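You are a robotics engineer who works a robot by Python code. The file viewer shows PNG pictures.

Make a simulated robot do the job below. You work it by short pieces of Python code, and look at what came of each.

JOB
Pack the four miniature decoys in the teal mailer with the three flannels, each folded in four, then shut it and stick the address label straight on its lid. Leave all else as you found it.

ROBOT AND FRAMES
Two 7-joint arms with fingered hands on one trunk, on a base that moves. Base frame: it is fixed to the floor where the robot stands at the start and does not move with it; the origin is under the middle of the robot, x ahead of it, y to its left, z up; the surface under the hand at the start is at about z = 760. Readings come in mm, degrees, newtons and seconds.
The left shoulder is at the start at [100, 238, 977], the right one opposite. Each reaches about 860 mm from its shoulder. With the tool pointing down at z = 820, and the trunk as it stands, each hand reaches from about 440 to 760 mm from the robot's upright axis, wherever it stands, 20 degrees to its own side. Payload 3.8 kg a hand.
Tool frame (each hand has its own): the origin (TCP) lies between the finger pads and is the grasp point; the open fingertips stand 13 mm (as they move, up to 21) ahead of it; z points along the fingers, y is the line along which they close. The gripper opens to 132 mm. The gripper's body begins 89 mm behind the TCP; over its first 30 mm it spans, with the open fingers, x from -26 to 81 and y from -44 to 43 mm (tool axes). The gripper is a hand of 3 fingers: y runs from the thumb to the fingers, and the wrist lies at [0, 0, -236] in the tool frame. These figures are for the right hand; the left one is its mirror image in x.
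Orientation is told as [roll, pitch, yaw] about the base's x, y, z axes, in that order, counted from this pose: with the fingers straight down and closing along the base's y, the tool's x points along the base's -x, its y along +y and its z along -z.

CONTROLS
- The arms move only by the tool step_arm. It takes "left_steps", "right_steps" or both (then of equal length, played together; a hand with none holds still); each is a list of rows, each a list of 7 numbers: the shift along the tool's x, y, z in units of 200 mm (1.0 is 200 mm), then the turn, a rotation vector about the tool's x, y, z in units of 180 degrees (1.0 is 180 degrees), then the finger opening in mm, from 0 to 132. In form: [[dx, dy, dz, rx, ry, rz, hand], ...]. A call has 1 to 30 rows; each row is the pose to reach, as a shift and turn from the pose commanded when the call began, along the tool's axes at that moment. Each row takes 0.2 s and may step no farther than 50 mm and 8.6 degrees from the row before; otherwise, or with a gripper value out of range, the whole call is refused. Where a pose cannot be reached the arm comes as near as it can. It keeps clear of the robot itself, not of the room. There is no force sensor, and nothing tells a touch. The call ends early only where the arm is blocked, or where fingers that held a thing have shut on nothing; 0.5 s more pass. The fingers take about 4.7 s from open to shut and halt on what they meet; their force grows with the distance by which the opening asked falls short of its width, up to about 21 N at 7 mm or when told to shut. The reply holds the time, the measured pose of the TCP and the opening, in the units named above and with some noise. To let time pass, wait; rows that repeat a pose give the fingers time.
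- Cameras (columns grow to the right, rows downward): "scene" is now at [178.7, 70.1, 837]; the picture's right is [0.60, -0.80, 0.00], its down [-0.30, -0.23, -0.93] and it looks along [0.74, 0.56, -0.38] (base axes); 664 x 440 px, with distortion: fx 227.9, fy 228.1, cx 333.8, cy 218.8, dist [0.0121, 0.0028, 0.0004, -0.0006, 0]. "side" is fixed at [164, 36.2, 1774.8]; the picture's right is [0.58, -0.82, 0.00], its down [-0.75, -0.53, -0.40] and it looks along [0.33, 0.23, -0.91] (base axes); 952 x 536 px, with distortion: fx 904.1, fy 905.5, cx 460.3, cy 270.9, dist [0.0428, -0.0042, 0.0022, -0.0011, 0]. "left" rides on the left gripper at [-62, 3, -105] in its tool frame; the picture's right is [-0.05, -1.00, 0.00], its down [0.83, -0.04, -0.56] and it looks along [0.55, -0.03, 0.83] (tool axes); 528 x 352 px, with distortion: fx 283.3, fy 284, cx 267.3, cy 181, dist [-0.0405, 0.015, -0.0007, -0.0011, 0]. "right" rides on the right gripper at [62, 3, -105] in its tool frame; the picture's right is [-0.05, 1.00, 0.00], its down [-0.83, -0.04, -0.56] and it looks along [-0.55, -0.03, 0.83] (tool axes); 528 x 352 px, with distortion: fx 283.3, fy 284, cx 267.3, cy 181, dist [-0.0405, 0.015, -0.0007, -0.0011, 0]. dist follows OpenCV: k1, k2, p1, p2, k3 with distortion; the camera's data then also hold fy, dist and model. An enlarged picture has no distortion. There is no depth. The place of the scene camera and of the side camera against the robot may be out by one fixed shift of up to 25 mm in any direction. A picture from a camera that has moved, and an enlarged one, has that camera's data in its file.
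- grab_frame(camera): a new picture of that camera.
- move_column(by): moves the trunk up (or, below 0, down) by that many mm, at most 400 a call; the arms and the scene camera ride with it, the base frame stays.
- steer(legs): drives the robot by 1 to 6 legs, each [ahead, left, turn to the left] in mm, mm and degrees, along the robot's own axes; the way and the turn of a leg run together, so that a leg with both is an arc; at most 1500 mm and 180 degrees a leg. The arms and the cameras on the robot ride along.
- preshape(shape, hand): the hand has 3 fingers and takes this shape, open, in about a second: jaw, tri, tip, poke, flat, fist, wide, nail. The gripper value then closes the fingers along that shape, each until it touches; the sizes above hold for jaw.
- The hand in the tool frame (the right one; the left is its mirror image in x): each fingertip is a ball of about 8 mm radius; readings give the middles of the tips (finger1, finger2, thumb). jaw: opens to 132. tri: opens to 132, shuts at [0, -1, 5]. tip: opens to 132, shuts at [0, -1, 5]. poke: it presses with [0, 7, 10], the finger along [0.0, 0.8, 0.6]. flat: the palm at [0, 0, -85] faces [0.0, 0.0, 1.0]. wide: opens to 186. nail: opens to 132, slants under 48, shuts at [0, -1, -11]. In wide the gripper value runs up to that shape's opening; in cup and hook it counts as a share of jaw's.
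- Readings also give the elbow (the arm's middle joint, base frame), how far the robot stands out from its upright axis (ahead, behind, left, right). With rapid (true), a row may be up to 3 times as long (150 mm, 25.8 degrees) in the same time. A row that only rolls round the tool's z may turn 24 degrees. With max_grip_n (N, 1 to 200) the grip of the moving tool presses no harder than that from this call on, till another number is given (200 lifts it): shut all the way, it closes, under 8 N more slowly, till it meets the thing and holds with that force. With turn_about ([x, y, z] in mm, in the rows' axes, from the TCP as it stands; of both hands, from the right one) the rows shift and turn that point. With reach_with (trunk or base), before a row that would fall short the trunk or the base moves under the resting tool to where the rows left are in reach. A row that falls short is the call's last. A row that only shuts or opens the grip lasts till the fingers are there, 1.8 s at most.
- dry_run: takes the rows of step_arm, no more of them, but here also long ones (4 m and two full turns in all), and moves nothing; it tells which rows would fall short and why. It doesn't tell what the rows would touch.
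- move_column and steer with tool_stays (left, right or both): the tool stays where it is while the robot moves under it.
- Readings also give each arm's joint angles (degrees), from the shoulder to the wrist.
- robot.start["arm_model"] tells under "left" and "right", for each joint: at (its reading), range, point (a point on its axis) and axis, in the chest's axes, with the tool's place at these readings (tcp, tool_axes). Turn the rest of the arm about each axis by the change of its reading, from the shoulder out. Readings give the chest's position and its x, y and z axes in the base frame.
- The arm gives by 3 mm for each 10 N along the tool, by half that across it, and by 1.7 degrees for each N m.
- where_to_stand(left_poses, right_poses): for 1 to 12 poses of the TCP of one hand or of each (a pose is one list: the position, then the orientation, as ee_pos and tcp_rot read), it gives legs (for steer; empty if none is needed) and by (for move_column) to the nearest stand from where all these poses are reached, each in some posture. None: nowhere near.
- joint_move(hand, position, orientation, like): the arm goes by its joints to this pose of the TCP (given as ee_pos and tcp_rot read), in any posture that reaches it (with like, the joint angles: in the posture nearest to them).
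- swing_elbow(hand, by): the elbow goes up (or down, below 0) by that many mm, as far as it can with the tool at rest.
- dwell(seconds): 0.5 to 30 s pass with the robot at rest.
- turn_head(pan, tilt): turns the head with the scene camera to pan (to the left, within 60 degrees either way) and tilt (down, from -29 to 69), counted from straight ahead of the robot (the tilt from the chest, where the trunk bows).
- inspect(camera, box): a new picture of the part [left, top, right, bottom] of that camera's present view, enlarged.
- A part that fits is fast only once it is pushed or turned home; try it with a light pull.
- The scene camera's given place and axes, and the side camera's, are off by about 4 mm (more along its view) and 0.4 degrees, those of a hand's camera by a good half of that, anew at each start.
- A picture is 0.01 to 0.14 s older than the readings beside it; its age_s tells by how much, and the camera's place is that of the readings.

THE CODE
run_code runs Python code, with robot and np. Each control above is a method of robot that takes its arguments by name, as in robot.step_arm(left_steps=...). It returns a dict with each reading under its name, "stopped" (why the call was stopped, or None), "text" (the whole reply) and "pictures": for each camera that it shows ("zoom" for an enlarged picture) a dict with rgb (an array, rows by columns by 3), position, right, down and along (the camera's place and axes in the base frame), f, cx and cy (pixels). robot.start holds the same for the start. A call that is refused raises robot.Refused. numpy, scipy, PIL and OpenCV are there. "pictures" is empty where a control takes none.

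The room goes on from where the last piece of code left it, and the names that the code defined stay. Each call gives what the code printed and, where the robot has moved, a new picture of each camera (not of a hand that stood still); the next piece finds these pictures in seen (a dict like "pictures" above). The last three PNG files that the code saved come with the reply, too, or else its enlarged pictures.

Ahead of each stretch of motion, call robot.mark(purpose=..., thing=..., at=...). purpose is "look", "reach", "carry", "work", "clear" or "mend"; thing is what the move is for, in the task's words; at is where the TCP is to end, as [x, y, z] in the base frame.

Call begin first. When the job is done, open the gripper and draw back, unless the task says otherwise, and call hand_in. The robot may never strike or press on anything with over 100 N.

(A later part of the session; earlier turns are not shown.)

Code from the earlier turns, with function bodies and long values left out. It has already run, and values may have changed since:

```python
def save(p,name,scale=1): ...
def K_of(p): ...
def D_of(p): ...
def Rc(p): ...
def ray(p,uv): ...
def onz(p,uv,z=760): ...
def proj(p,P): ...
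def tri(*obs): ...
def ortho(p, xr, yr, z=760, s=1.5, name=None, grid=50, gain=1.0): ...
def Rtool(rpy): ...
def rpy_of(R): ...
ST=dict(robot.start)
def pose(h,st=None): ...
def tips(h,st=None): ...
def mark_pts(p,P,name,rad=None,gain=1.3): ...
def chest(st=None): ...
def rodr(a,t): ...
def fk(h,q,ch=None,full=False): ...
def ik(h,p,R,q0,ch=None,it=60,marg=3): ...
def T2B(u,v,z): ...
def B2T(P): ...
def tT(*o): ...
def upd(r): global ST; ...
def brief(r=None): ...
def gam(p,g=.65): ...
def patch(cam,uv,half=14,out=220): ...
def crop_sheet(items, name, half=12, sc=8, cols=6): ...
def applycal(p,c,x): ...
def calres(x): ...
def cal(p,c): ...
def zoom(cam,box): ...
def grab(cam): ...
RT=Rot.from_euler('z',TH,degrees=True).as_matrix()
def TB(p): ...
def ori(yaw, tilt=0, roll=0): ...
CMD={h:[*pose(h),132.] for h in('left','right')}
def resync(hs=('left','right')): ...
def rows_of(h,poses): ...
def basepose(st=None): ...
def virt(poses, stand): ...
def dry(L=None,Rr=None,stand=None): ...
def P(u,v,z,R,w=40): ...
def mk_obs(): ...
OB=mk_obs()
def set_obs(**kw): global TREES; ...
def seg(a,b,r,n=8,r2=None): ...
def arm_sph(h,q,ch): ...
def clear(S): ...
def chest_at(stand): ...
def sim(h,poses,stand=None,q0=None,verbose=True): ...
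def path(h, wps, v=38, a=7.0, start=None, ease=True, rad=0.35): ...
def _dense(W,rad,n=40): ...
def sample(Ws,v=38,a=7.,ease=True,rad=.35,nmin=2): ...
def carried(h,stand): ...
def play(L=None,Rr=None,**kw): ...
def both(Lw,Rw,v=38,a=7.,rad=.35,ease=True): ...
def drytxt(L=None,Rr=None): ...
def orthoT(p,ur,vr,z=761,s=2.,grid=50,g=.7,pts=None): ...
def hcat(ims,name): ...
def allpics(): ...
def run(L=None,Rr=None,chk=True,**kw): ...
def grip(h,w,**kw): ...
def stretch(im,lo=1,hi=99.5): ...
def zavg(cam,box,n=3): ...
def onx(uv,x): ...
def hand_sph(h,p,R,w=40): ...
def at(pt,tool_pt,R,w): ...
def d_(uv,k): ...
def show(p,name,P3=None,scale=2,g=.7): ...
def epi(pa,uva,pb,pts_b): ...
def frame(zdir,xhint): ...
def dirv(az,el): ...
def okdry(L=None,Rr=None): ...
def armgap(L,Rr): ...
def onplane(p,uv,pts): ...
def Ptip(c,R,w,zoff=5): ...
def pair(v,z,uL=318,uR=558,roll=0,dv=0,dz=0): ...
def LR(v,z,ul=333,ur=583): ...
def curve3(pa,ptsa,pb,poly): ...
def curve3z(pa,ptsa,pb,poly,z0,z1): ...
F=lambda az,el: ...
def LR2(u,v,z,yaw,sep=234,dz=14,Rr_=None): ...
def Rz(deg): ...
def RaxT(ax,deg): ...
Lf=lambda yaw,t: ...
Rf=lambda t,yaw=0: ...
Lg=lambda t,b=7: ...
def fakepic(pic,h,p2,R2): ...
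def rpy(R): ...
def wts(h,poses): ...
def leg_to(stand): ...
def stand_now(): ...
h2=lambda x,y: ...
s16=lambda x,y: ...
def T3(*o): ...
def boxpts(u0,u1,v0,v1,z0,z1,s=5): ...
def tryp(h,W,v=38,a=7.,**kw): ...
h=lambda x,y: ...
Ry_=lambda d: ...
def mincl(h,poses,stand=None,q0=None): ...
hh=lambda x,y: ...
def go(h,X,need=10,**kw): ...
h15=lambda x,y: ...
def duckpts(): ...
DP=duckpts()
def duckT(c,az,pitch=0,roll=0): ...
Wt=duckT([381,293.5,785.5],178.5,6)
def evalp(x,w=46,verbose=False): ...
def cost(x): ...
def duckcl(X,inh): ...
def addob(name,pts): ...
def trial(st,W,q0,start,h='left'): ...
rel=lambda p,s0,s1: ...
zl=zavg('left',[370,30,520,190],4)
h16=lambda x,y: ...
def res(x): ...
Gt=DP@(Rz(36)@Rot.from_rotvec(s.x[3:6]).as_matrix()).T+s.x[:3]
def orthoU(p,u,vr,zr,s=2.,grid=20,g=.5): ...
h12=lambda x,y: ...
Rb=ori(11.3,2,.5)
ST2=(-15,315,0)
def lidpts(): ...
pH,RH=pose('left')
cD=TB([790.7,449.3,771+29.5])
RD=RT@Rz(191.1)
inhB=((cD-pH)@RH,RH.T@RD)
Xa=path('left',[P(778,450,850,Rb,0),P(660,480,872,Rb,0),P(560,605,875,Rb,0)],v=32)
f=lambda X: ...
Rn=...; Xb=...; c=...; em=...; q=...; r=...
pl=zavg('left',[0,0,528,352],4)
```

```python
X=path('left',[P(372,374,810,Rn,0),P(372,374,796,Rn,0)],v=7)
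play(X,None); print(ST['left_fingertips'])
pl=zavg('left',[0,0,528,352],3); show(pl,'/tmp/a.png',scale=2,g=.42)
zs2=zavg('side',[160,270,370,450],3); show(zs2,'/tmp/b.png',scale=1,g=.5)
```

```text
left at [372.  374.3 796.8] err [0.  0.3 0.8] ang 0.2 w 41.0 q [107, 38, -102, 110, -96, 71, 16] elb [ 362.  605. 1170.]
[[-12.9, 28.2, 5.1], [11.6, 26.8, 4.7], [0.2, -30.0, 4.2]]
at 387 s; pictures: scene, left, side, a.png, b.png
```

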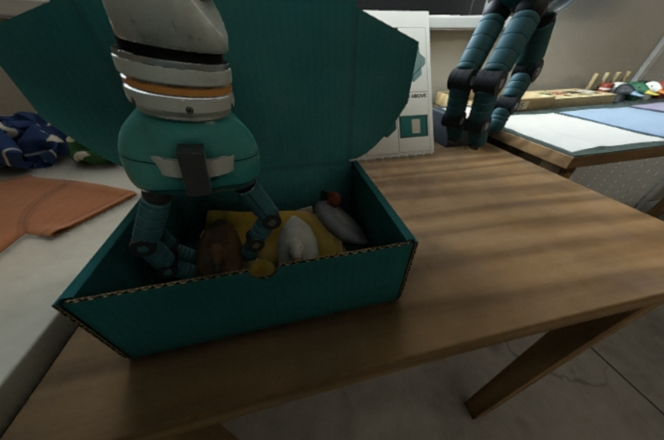

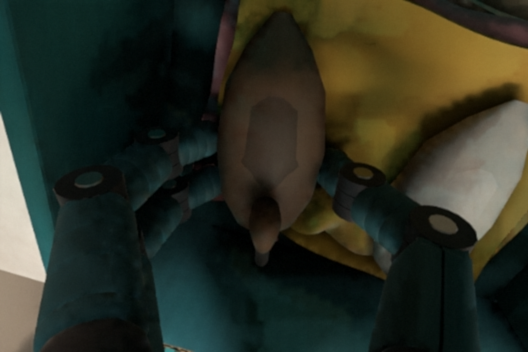

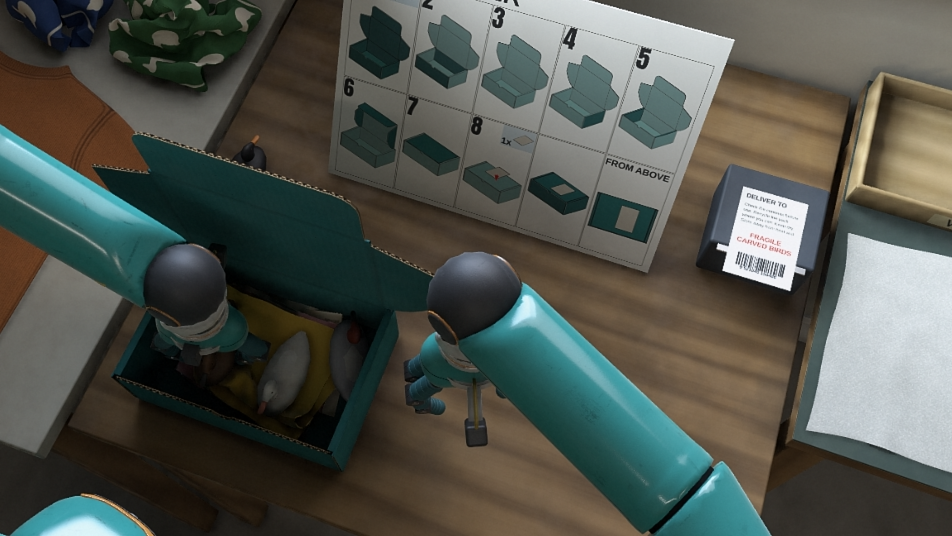

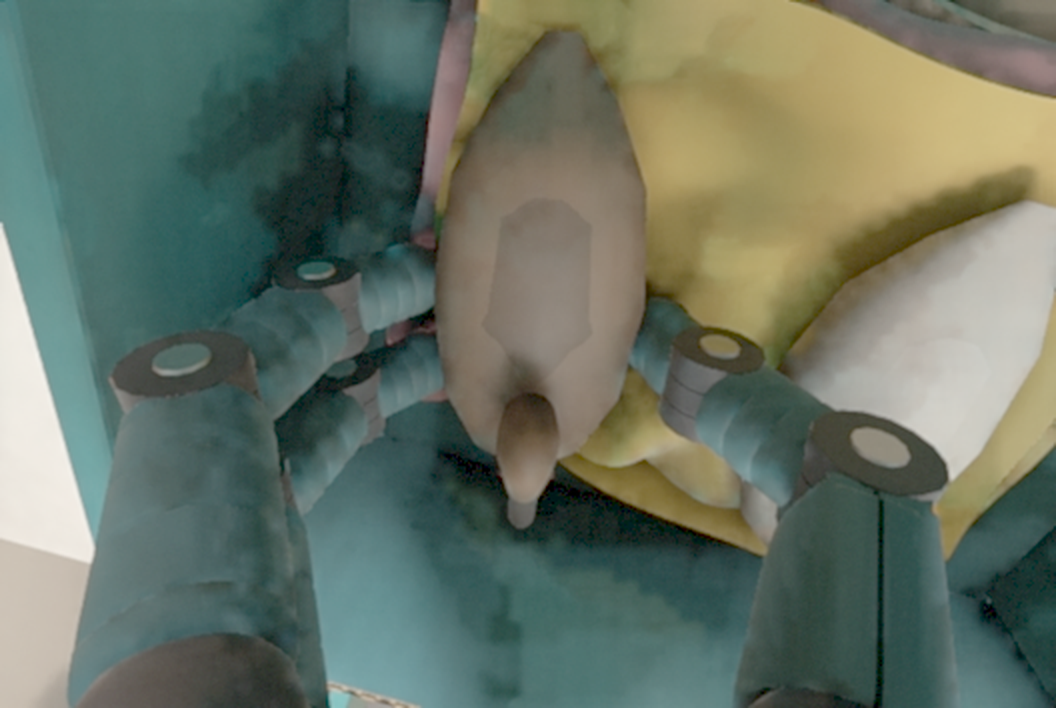

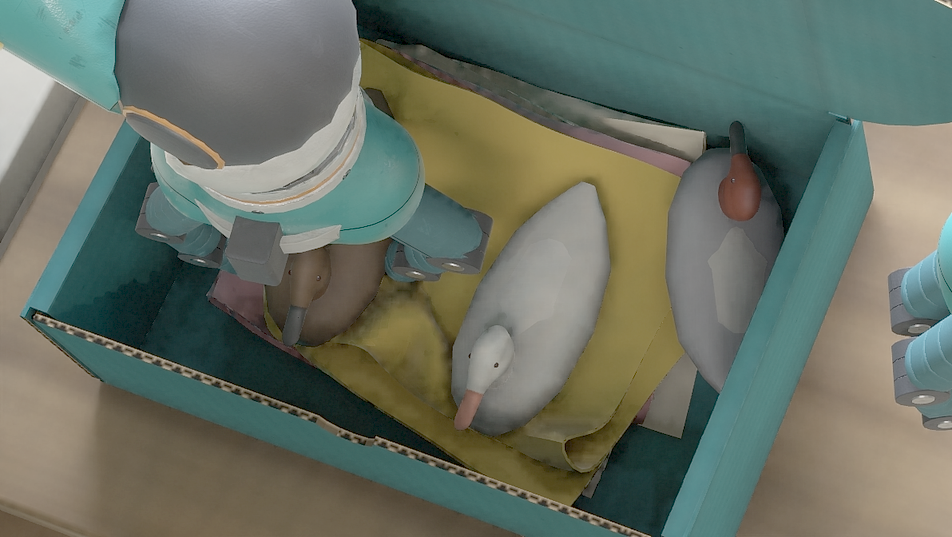

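```python
robot.mark(purpose='clear',thing='brown miniature decoy',at=TB([370,376,882]).tolist())
grip('left',52)
Rk=ori(0,4,.5)
X=path('left',[P(371,373,878,Rn,52),P(364,470,888,ori(8,4,4),56),P(378,612,885,Rk,60),P(575,608,872,Rk,60),P(606,470,850,Rk,60),P(606,457,835,Rk,60)],v=34)
q,em,c,e=mincl('left',X); print(len(X),em,c,[B2T(x[0]).round(0).tolist() for x in X[:4]])
```

```text
left grip 53.1 [[-11.7, 34.3, 5.1], [12.3, 34.6, 4.6], [-0.1, -35.9, 4.2]] err [-0.2  0.2  0.4] t 388.2 None
20 0.16447141259276002 {'hbox': (10, 0), 'hlid': (21, 0), 'hwhite': (18, 0), 'hblack': (37, 19)} [[372.0, 374.0, 815.0], [371.0, 373.0, 849.0], [370.0, 389.0, 877.0], [367.0, 422.0, 883.0]]
at 388 s; pictures: scene, left, side
```

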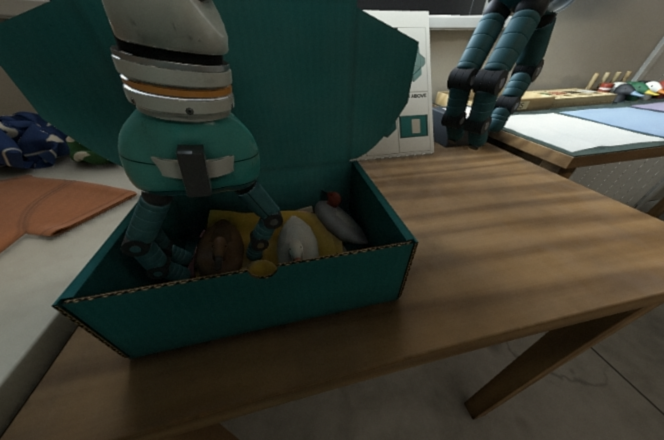

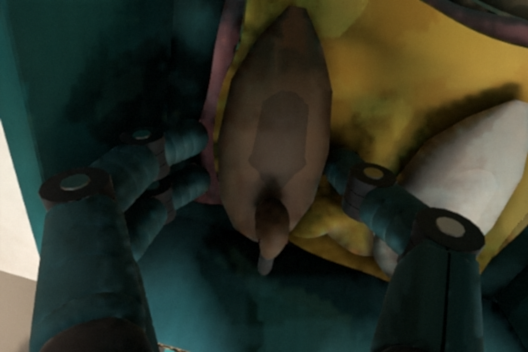

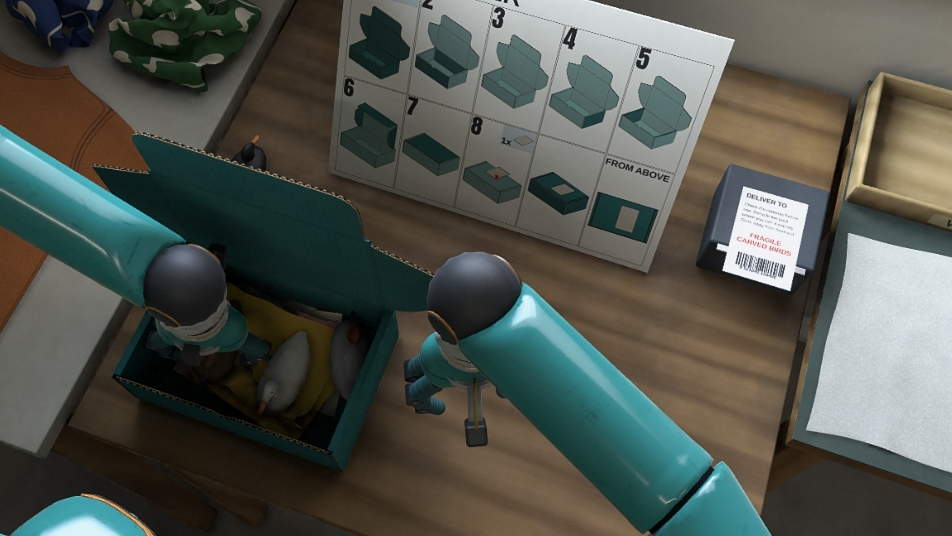

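```python
X=[P(372,373.5,801,Rn,53),P(372,373,810,Rn,53)]
X+=path('left',[P(371,373,878,Rn,53),P(364,470,888,ori(8,4,4),56),P(378,612,885,Rk,60),P(575,608,872,Rk,60),P(606,470,850,Rk,60),P(606,457,835,Rk,60)],v=34,start=X[-1])
robot.mark(purpose='reach',thing='black miniature decoy',at=TB([604,455,775]).tolist())
r=go('left',X,need=5)
zk=zavg('left',[150,0,400,230],4); show(zk,'/tmp/a.png',scale=2,g=.5)
zs2=zavg('side',[160,270,370,450],3); show(zs2,'/tmp/b.png',scale=1,g=.5)
```

```text
22 ik 0.2 {'hbox': (9, 0), 'hlid': (21, 0), 'hwhite': (8, 0), 'hblack': (37, 21)} elb [ 358.  621. 1163.]
left ikerr 0.2 head 204 qend [105.  40. -98.  62. -78.  68. -47.] {'hbox': (9, 0), 'hlid': (21, 0), 'hwhite': (8, 0), 'hblack': (37, 21)}
left at [605.3 456.5 835.1] err [-0.7 -0.5  0.1] ang 0.4 w 59.4 q [104, 40, -96, 62, -80, 69, -47] elb [ 359.  622. 1159.]
at 393 s; pictures: scene, left, side, a.png, b.png
```

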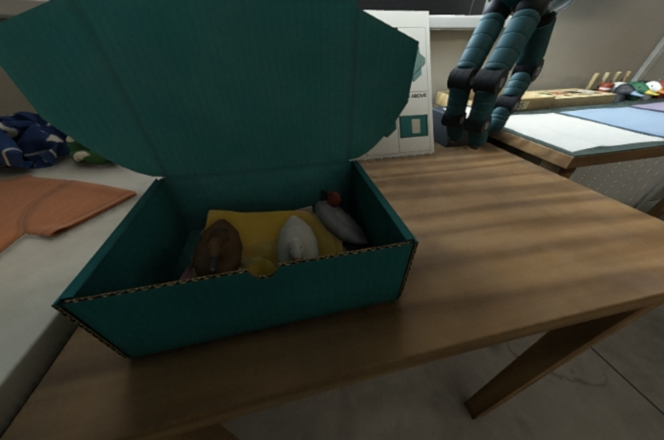

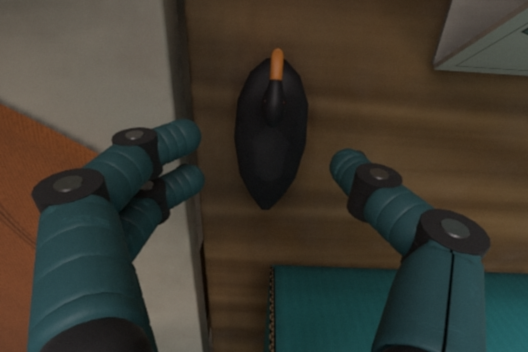

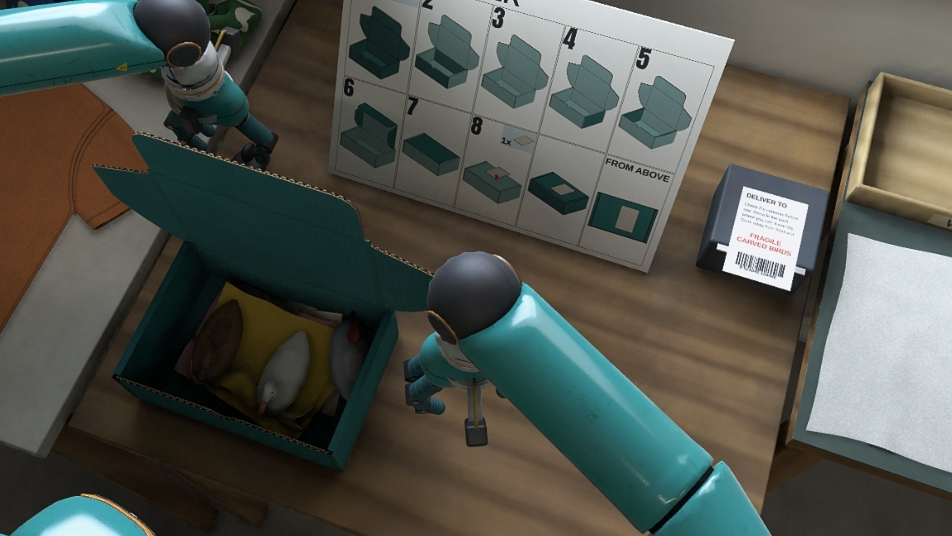

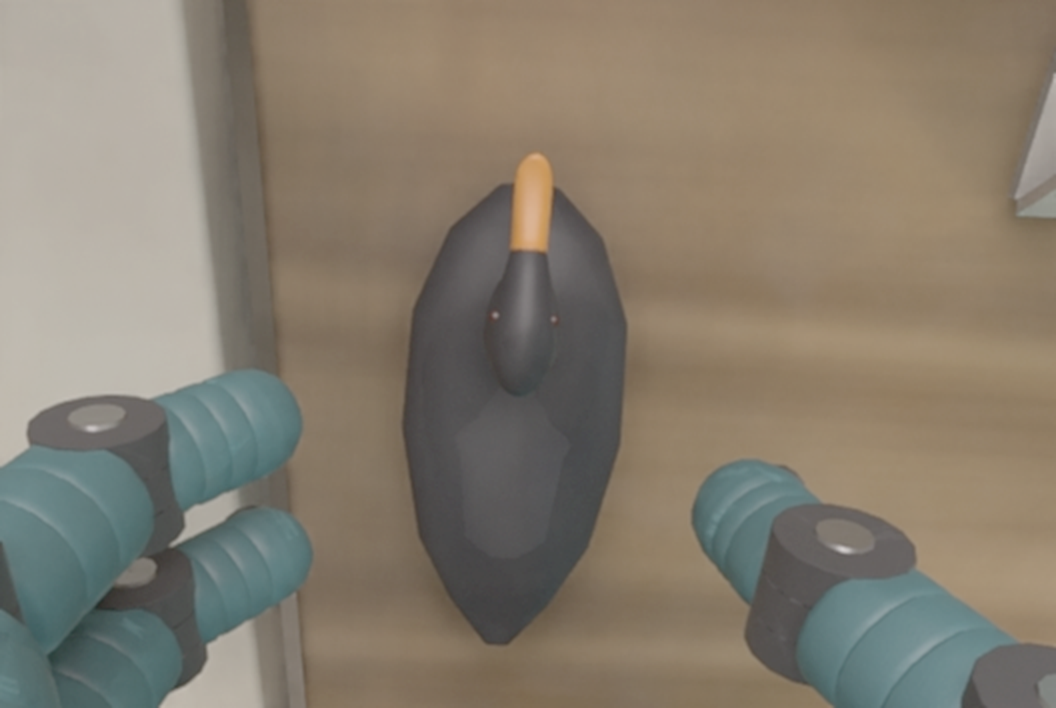

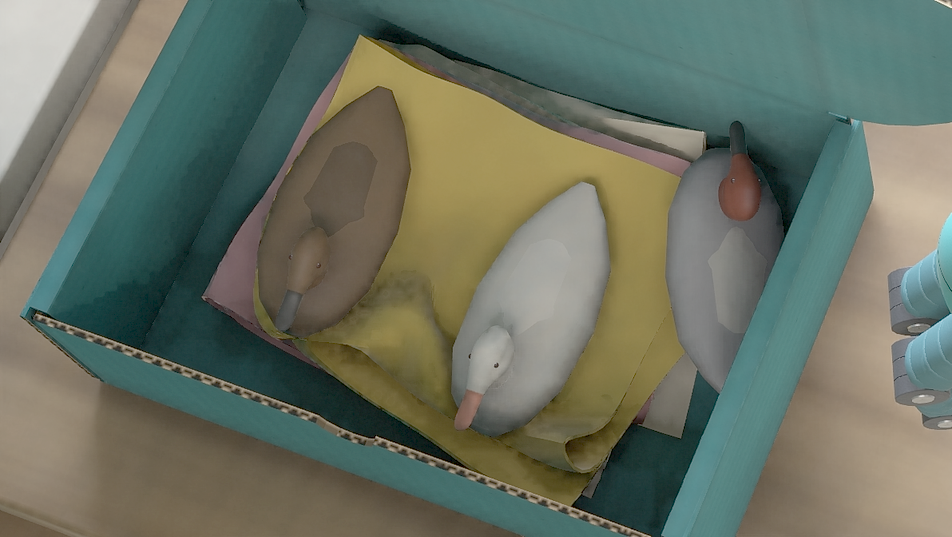

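```python
V=[(419,537),(587,550),(403,425),(621,441),(413,308),(627,322),(449,230),(603,240)]
Q=np.array([B2T(onz(zk,hh(*a),772)) for a in V])
for i in range(0,8,2): print(((Q[i]+Q[i+1])[:2]/2).round(1), np.linalg.norm(Q[i]-Q[i+1]).round(1))
print('tail',B2T(onz(zk,hh(498,644),782)).round(1),'bill',B2T(onz(zk,hh(535,154),789)).round(1),T3((zk,hh(535,154)),(zl,hh(784,103))))
zsc=zavg('scene',[150,170,400,300],4); show(zsc,'/tmp/a.png',scale=1.6,g=.45)
orthoT(zs2,(300,480),(195,450),z=787,s=4,grid=20,g=.5).save('/tmp/b.png')
```

```text
[566.8 453.9] 39.2
[594.2 453.6] 47.4
[619.6 453.7] 43.3
[634.9 453.7] 29.8
tail [545.3 453.8 782. ] bill [650.5 453.7 789. ] (array([651.5, 453.6, 788.6]), [1.0, 1.0])
at 393 s; pictures: a.png, b.png
```

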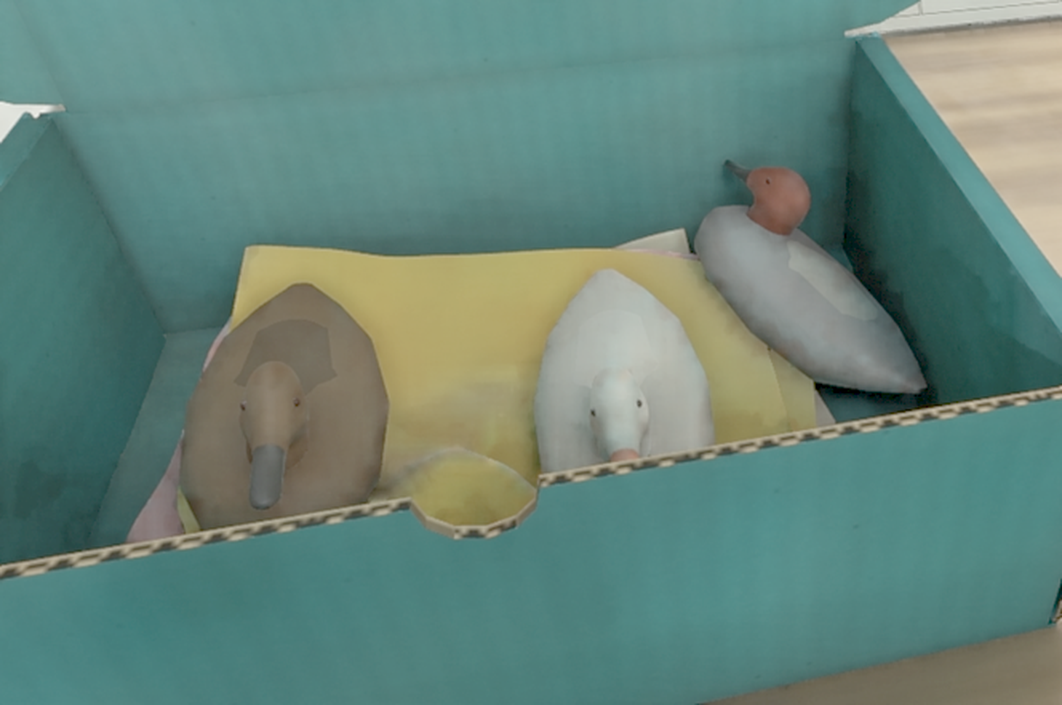

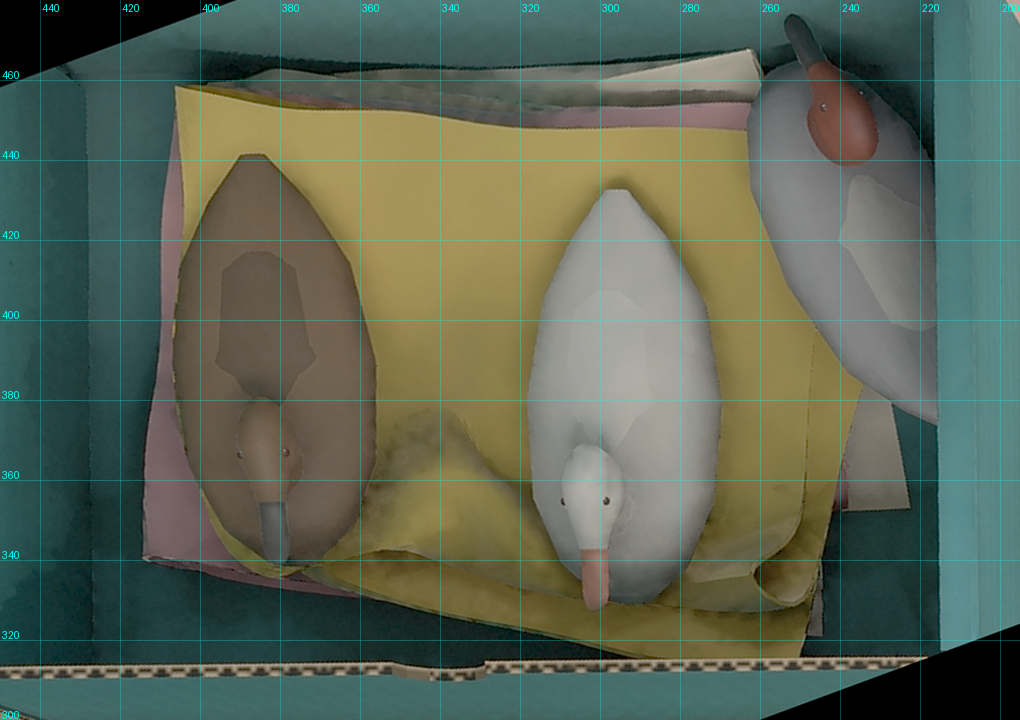

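```python
Rk=ori(0,5,.5)
X=path('left',[Ptip([604,454,812],Rk,60),Ptip([603.5,453.7,770.8],Rk,60)],v=13)
r=go('left',X,need={'hblack':2})
print([B2T(t).round(1) for t in tips('left')])
zk2=zavg('left',[110,30,420,280],3); show(zk2,'/tmp/a.png',scale=2,g=.5)
```

```text
6 ik 0.2 {'hbench': (13, 5), 'hblack': (6, 4), 'alid': (36, 5)} elb [ 359.  614. 1126.]
left ikerr 0.2 head 315 qend [ 99.  37. -98.  60. -83.  63. -46.] {'hbench': (13, 5), 'hblack': (6, 4), 'alid': (36, 5)}
left at [603.2 453.4 777.3] err [ 0.1 -0.2  1.5] ang 0.2 w 59.0 q [100, 37, -99, 60, -81, 63, -46] elb [ 360.  612. 1129.]
[array([615.9, 492. , 773.8]), array([591.6, 490.7, 771.1]), array([604.6, 416.1, 773.5])]
at 395 s; pictures: scene, left, side, a.png
```

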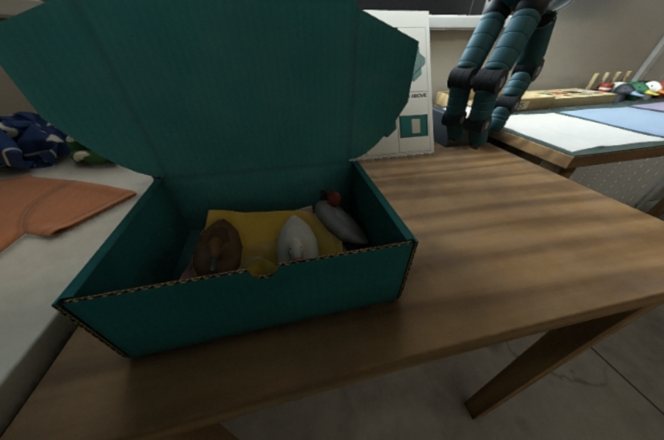

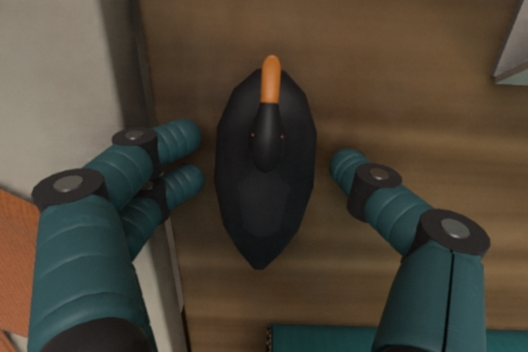

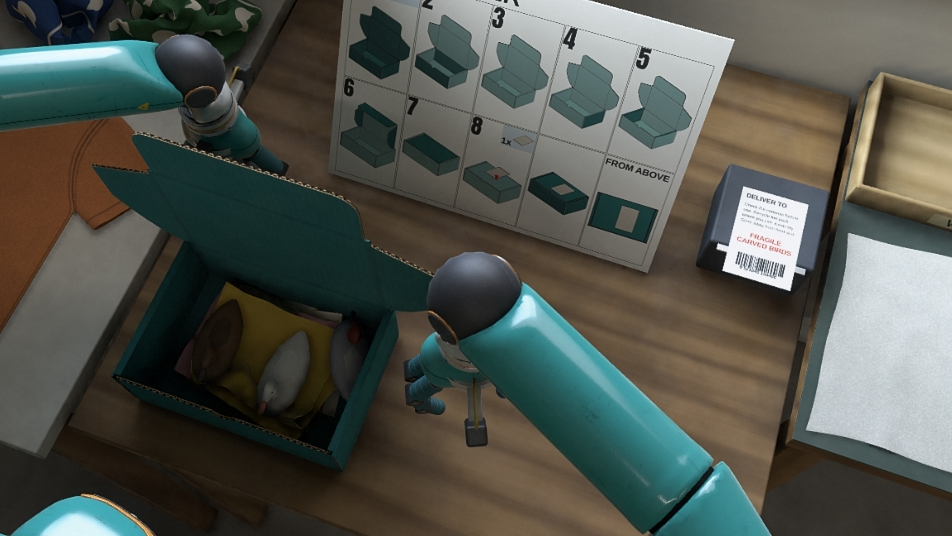

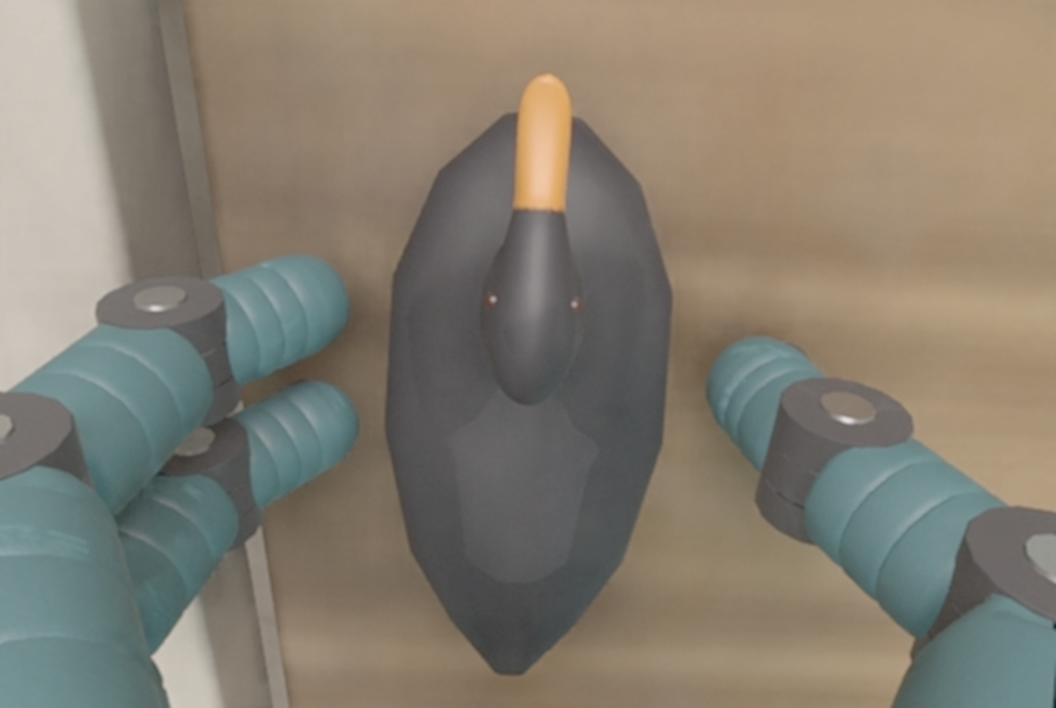

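```python
r=upd(robot.step_arm(left_steps=[[0,0,0,0,0,0,0.]],max_grip_n=20)); CMD['left'][2]=0; print(ST['left_grip_width'],ST['left_fingertips'],r['stopped'])
p0=B2T(CMD['left'][0])
X=[(TB(p0+[0,0,d]),Rk,0) for d in (2,5,9,15,22,30)]
robot.mark(purpose='carry',thing='black miniature decoy',at=TB([416,334,812]).tolist())
play(X,None)
print(ST['left_fingertips'])
zk3=zavg('left',[110,30,420,280],3); show(zk3,'/tmp/a.png',scale=2,g=.5)
Bt=duckT([387,381.5,790],183,4); addob('brown',Bt); OB.pop('black'); TREES.pop('black')
pH,RH=pose('left'); cD=TB([594.2,453.7,772+28.5]); inhK=((cD-pH)@RH,RH.T@RT); print(inhK[0].round(1))
for tilt in (14,17,20):
  for z_ in (816,812,808):
    X1=[P(420,337.5,z_,ori(0,tilt),50)]
    D=(DP@(X1[0][1]@inhK[1]).T+X1[0][0]+X1[0][1]@inhK[0])@RT
    print(tilt,z_,{k:round(v,1) for k,v in clear(hand_sph('left',*X1[0])).items() if v<30},duckcl(X1,inhK),D[:,0].max().round(0),D[:,2].min().round(0),B2T(X1[0][0]+X1[0][1]@inhK[0]).round(0))
```

```text
41.4 [[-11.6, 27.2, 5.4], [12.1, 28.1, 4.8], [-0.6, -29.8, 3.6]] None
left at [602.5 453.9 805.6] err [-0.5  0.3 -0.2] ang 0.2 w 41.4 q [102, 39, -98, 63, -81, 65, -46] elb [ 360.  619. 1147.]
[[-11.6, 27.2, 5.4], [12.1, 28.1, 4.8], [-0.6, -29.8, 3.6]]
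[ 8.7 -0.3  4.4]
14 816 {'lid': -2.9, 'white': 9.5, 'brown': -1.4} {'box': (5, 0), 'lid': (11, 0), 'white': (8, 0), 'brown': (5, 0)} 467.0 795.0 [413. 337. 810.]
14 812 {'lid': -2.9, 'white': 5.7, 'brown': -5.2} {'box': (5, 0), 'lid': (14, 0), 'white': (6, 0), 'brown': (3, 0)} 467.0 791.0 [413. 337. 806.]
14 808 {'lid': -2.9, 'white': 1.9, 'brown': -6.1} {'box': (5, 0), 'lid': (18, 0), 'white': (3, 0), 'brown': (1, 0)} 467.0 787.0 [413. 337. 802.]
17 816 {'lid': 3.6, 'white': 9.6, 'brown': -1.8} {'box': (6, 0), 'lid': (9, 0), 'white': (7, 0), 'brown': (4, 0)} 466.0 793.0 [413. 337. 809.]
17 812 {'lid': 3.6, 'white': 5.8, 'brown': -5.4} {'box': (6, 0), 'lid': (13, 0), 'white': (5, 0), 'brown': (2, 0)} 466.0 789.0 [413. 337. 805.]
17 808 {'lid': 3.6, 'white': 2.0, 'brown': -5.9} {'box': (6, 0), 'lid': (16, 0), 'white': (3, 0), 'brown': (1, 0)} 466.0 785.0 [413. 337. 801.]
20 816 {'lid': 10.2, 'white': 9.7, 'brown': -2.2} {'box': (7, 0), 'lid': (9, 0), 'white': (6, 0), 'brown': (3, 0)} 465.0 791.0 [413. 337. 809.]
20 812 {'lid': 10.2, 'white': 5.9, 'brown': -6.0} {'box': (7, 0), 'lid': (11, 0), 'white': (4, 0), 'brown': (2, 0)} 465.0 787.0 [413. 337. 805.]
20 808 {'lid': 10.2, 'white': 2.1, 'brown': -5.8} {'box': (7, 0), 'lid': (14, 0), 'white': (2, 0), 'brown': (1, 0)} 465.0 783.0 [413. 337. 801.]
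at 398 s; pictures: scene, left, side, a.png
```

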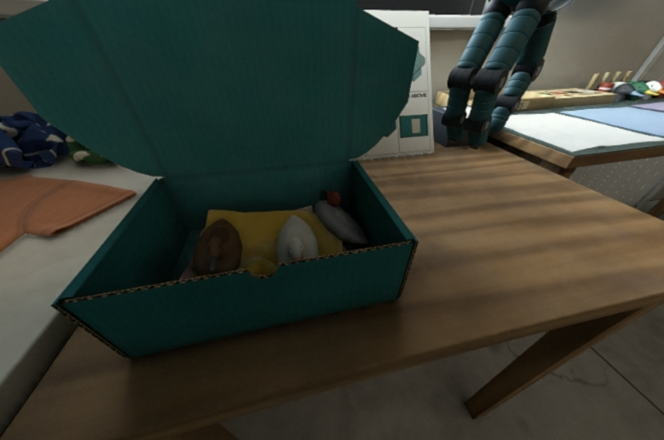

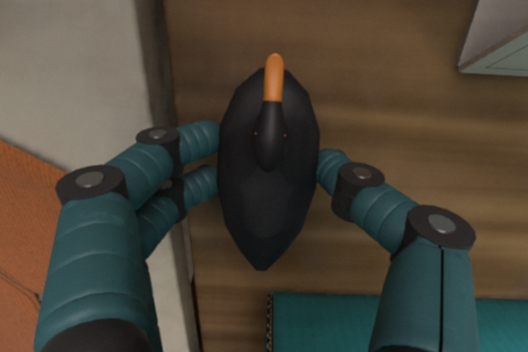

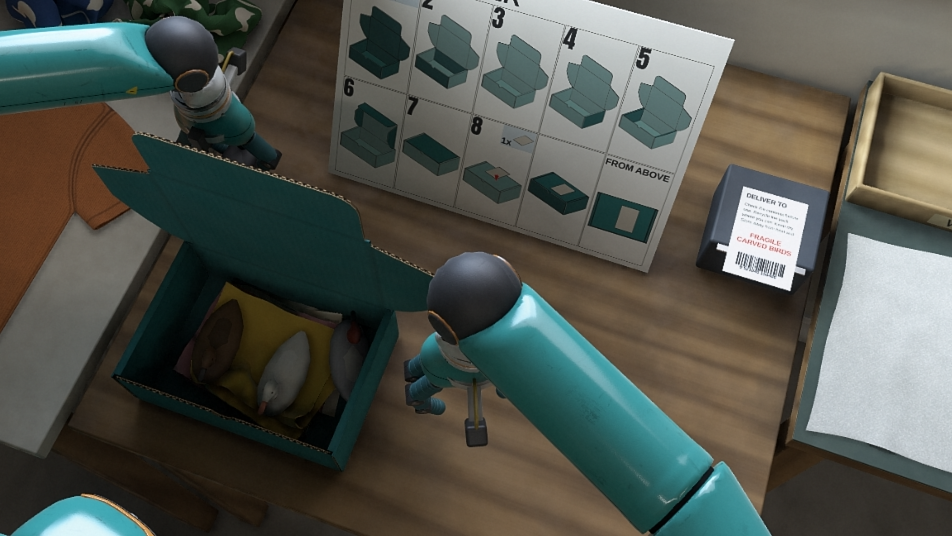

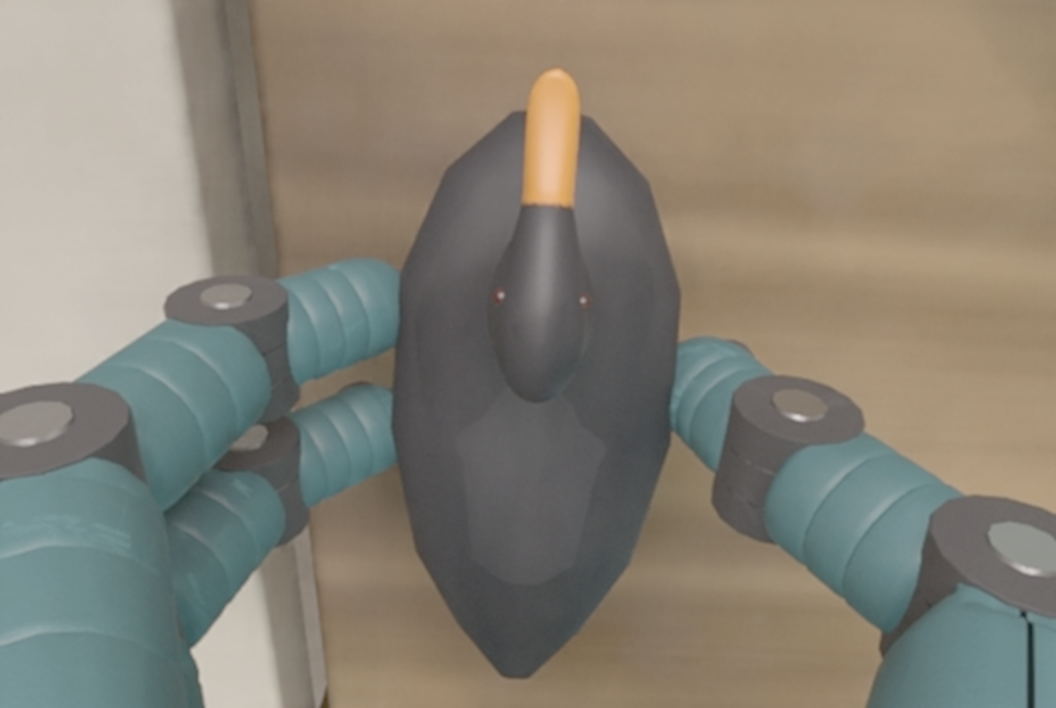

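```python
Rm=ori(0,20,6)
X1=[P(420,337.5,811,Rm,50)]
print({k:round(v,1) for k,v in clear(hand_sph('left',*X1[0])).items() if v<30},duckcl(X1,inhK))
X=path('left',[P(602,462,850,Rk,0),P(570,608,872,Rk,0),P(385,615,880,ori(0,12,2),0),P(378,470,885,ori(0,18,5),0),P(410,336,880,Rm,0),P(415,334.5,832,Rm,0)],v=32)
q,em,c,e=mincl('left',f(X)); print(len(X),em,q.round(0),c,duckcl(X,inhK))
if min(v[0] for v in c.values())>=9: 
    r=run(X,None); print(ST['left_fingertips'])
    pl=zavg('left',[0,0,528,352],3); show(pl,'/tmp/a.png',scale=2,g=.42)
    zsc=zavg('scene',[130,60,420,300],3); show(zsc,'/tmp/b.png',scale=1.6,g=.45)
```

```text
{'lid': 10.1, 'white': 2.5, 'brown': -4.1} {'box': (7, 0), 'lid': (12, 0), 'white': (4, 0), 'brown': (1, 0)}
22 0.2815210332624943 [ 109.   34.  -98.  113. -113.   77.   20.] {'hbox': (26, 16), 'hlid': (15, 21), 'hwhite': (22, 21), 'hbrown': (17, 21)} {'box': (16, 21), 'lid': (12, 21), 'white': (15, 21), 'brown': (16, 21)}
left ikerr 0.3 head 178 qend [ 109.   34.  -98.  113. -113.   77.   20.] {'hbox': (24, 16), 'hlid': (15, 21), 'hwhite': (31, 21), 'hbrown': (24, 21), 'alid': (44, 0)}
left at [414.9 334.5 832.1] err [-0.1  0.   0.1] ang 0.2 w 41.4 q [109, 34, -98, 113, -113, 77, 20] elb [ 365.  581. 1177.]
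[[-11.6, 27.2, 5.4], [12.1, 28.1, 4.8], [1.2, -30.9, 3.6]]
at 403 s; pictures: scene, left, side, a.png, b.png
```

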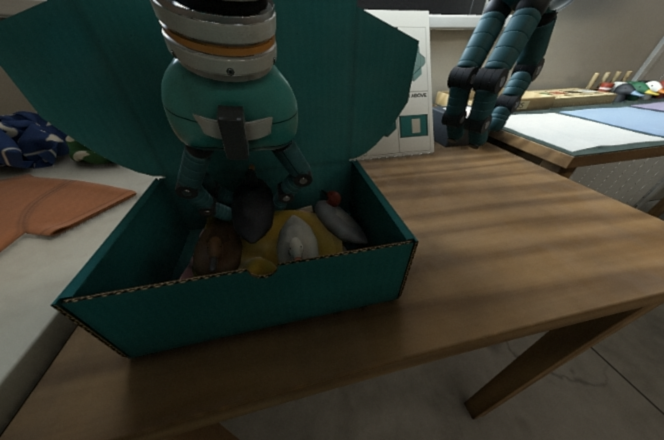

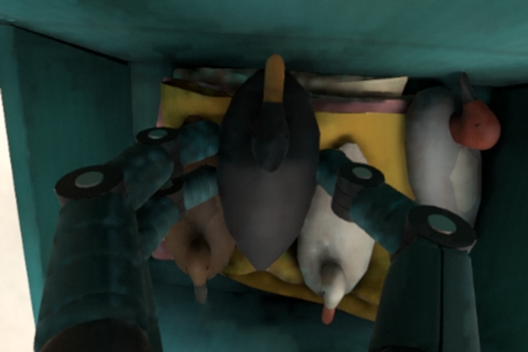

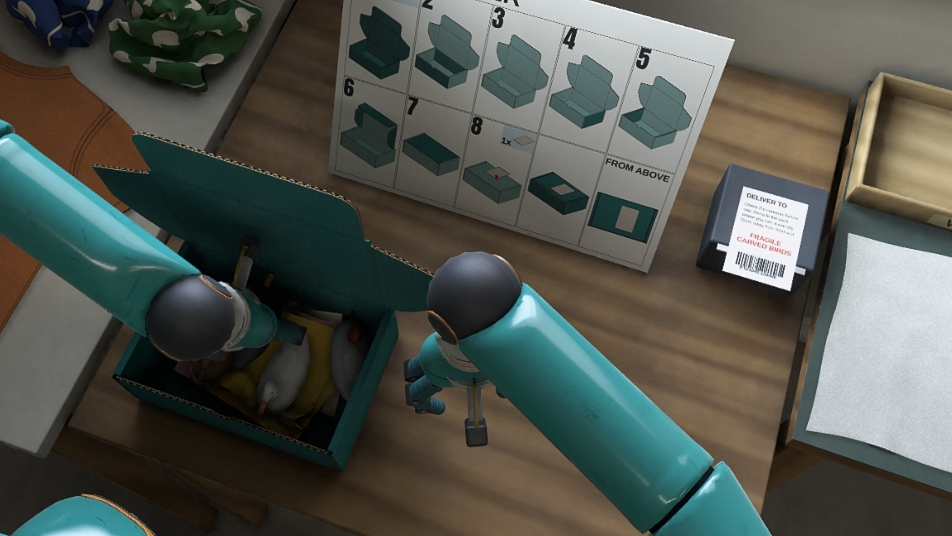

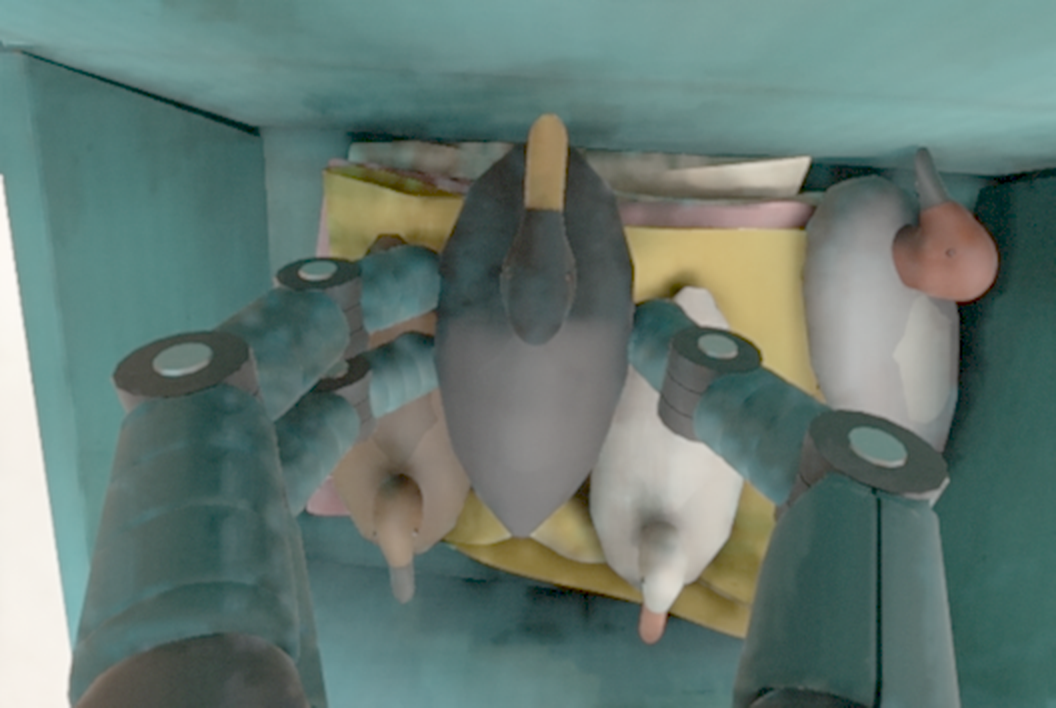

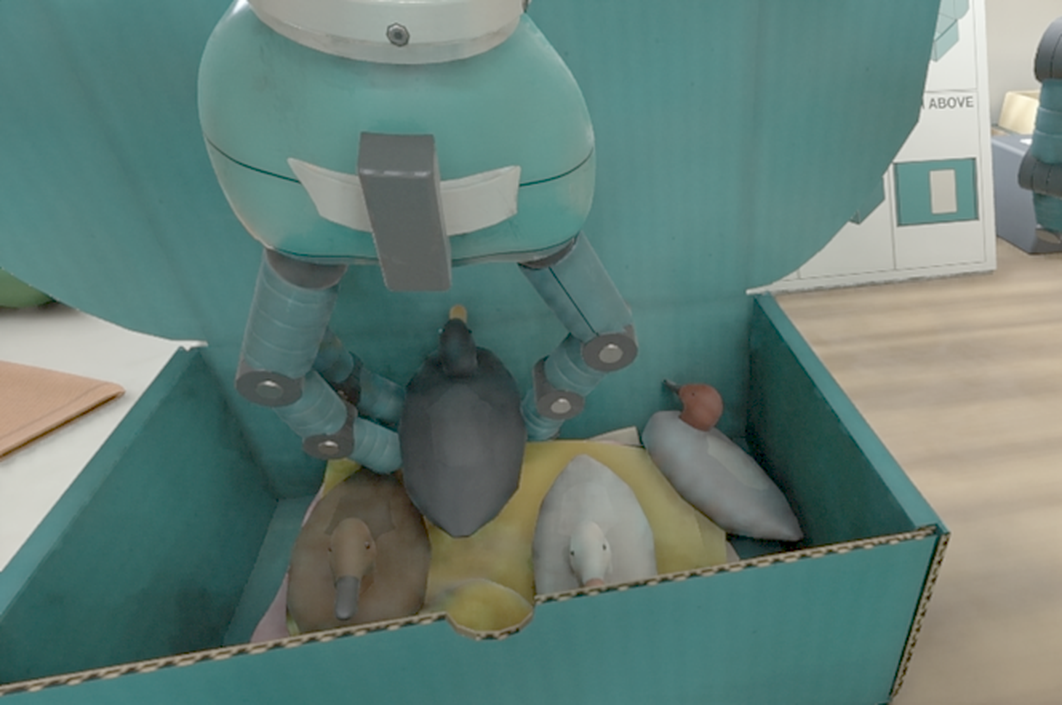

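```python
print('floor corners',B2T(onz(pl,hh(260,132),766)).round(1),B2T(onz(pl,hh(985,178),766)).round(1),'rim',B2T(onz(pl,hh(20,52),847)).round(1))
print('white tail',B2T(onz(pl,hh(695,288),797)).round(1),'brown tail',B2T(onz(pl,hh(388,238),800)).round(1),'grey bill',B2T(onz(pl,hh(923,148),805)).round(1))
X=path('left',[P(415,334,813,Rm,0)],v=7)
play(X,None); print(ST['left_fingertips'])
zsc=zavg('scene',[130,60,420,300],3); show(zsc,'/tmp/b.png',scale=1.6,g=.45)
```

```text
floor corners [462.3 435.5 766. ] [465.9 203.1 766. ] rim [463.4 436.1 847. ]
white tail [426.6 292.2 797. ] brown tail [432.8 379.4 800. ] grey bill [466.1 244.7 805. ]
left at [415.3 333.6 813.6] err [ 0.3 -0.4  0.6] ang 0.2 w 41.4 q [107, 33, -100, 112, -115, 76, 20] elb [ 366.  578. 1164.]
[[-11.6, 27.2, 5.4], [12.1, 28.1, 4.8], [1.2, -30.9, 3.6]]
at 404 s; pictures: scene, left, side, b.png
```

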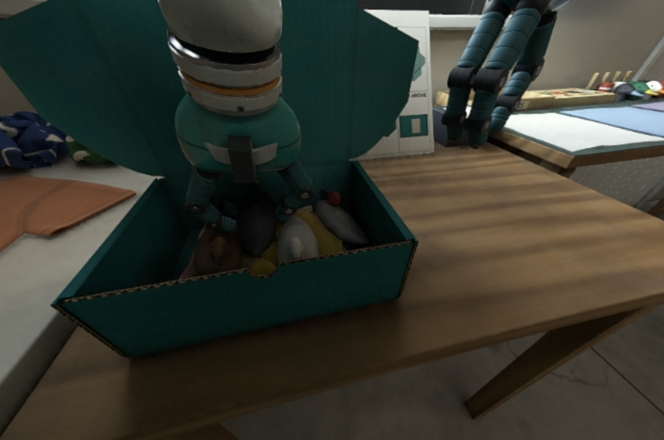

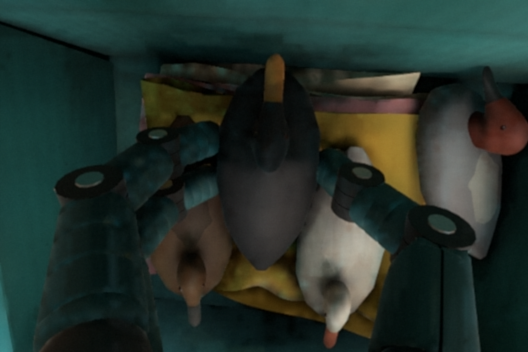

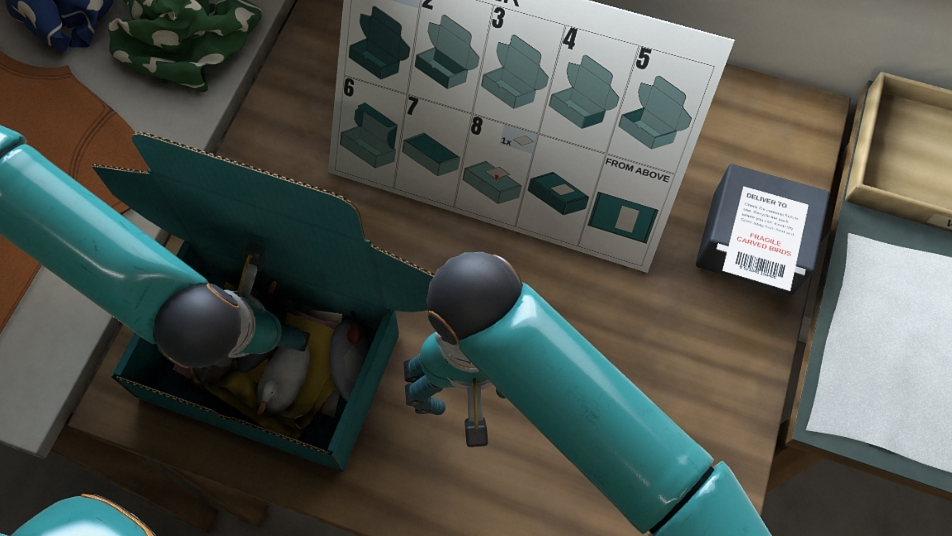

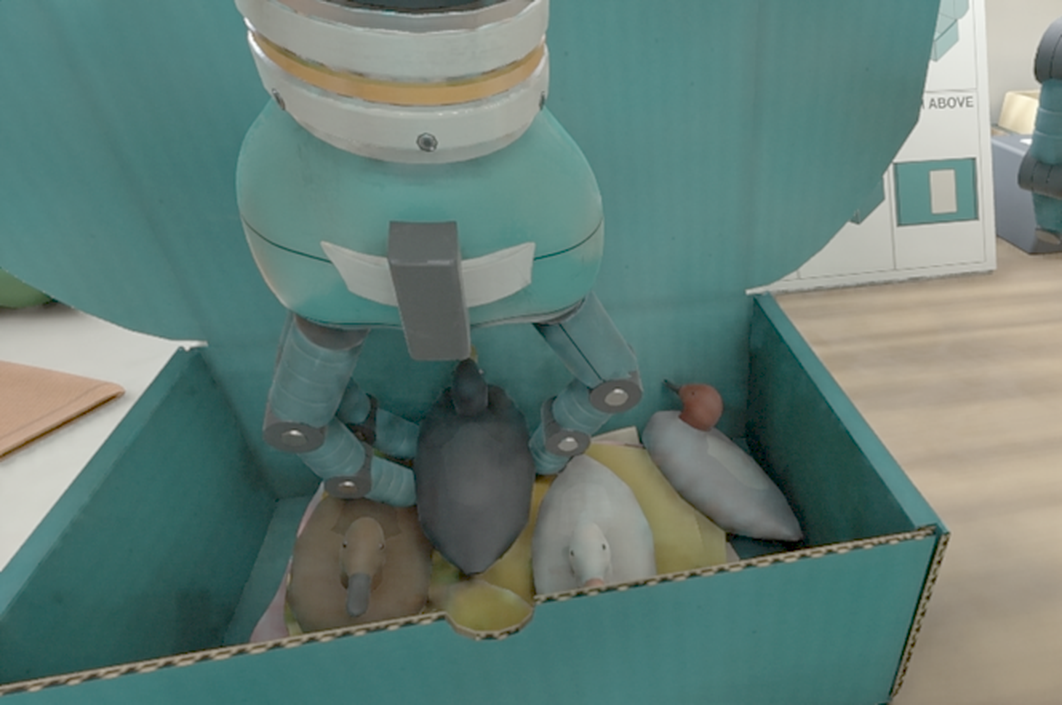

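```python
play([P(412,333.5,814,Rm,0)],None)
robot.mark(purpose='clear',thing='black miniature decoy',at=TB([385,345,890]).tolist())
grip('left',52)
zsc=zavg('scene',[130,60,420,300],3); show(zsc,'/tmp/b.png',scale=1.6,g=.45)
```

```text
left at [411.7 333.5 814.2] err [-0.3 -0.   0.2] ang 0.2 w 41.4 q [107, 33, -100, 112, -115, 77, 21] elb [ 366.  577. 1164.]
left grip 49.8 [[-12.7, 31.5, 4.2], [11.8, 33.3, 4.8], [0.4, -33.8, 4.0]] err [-0.3 -0.1  0.5] t 406.0 None
at 406 s; pictures: scene, left, side, b.png
```

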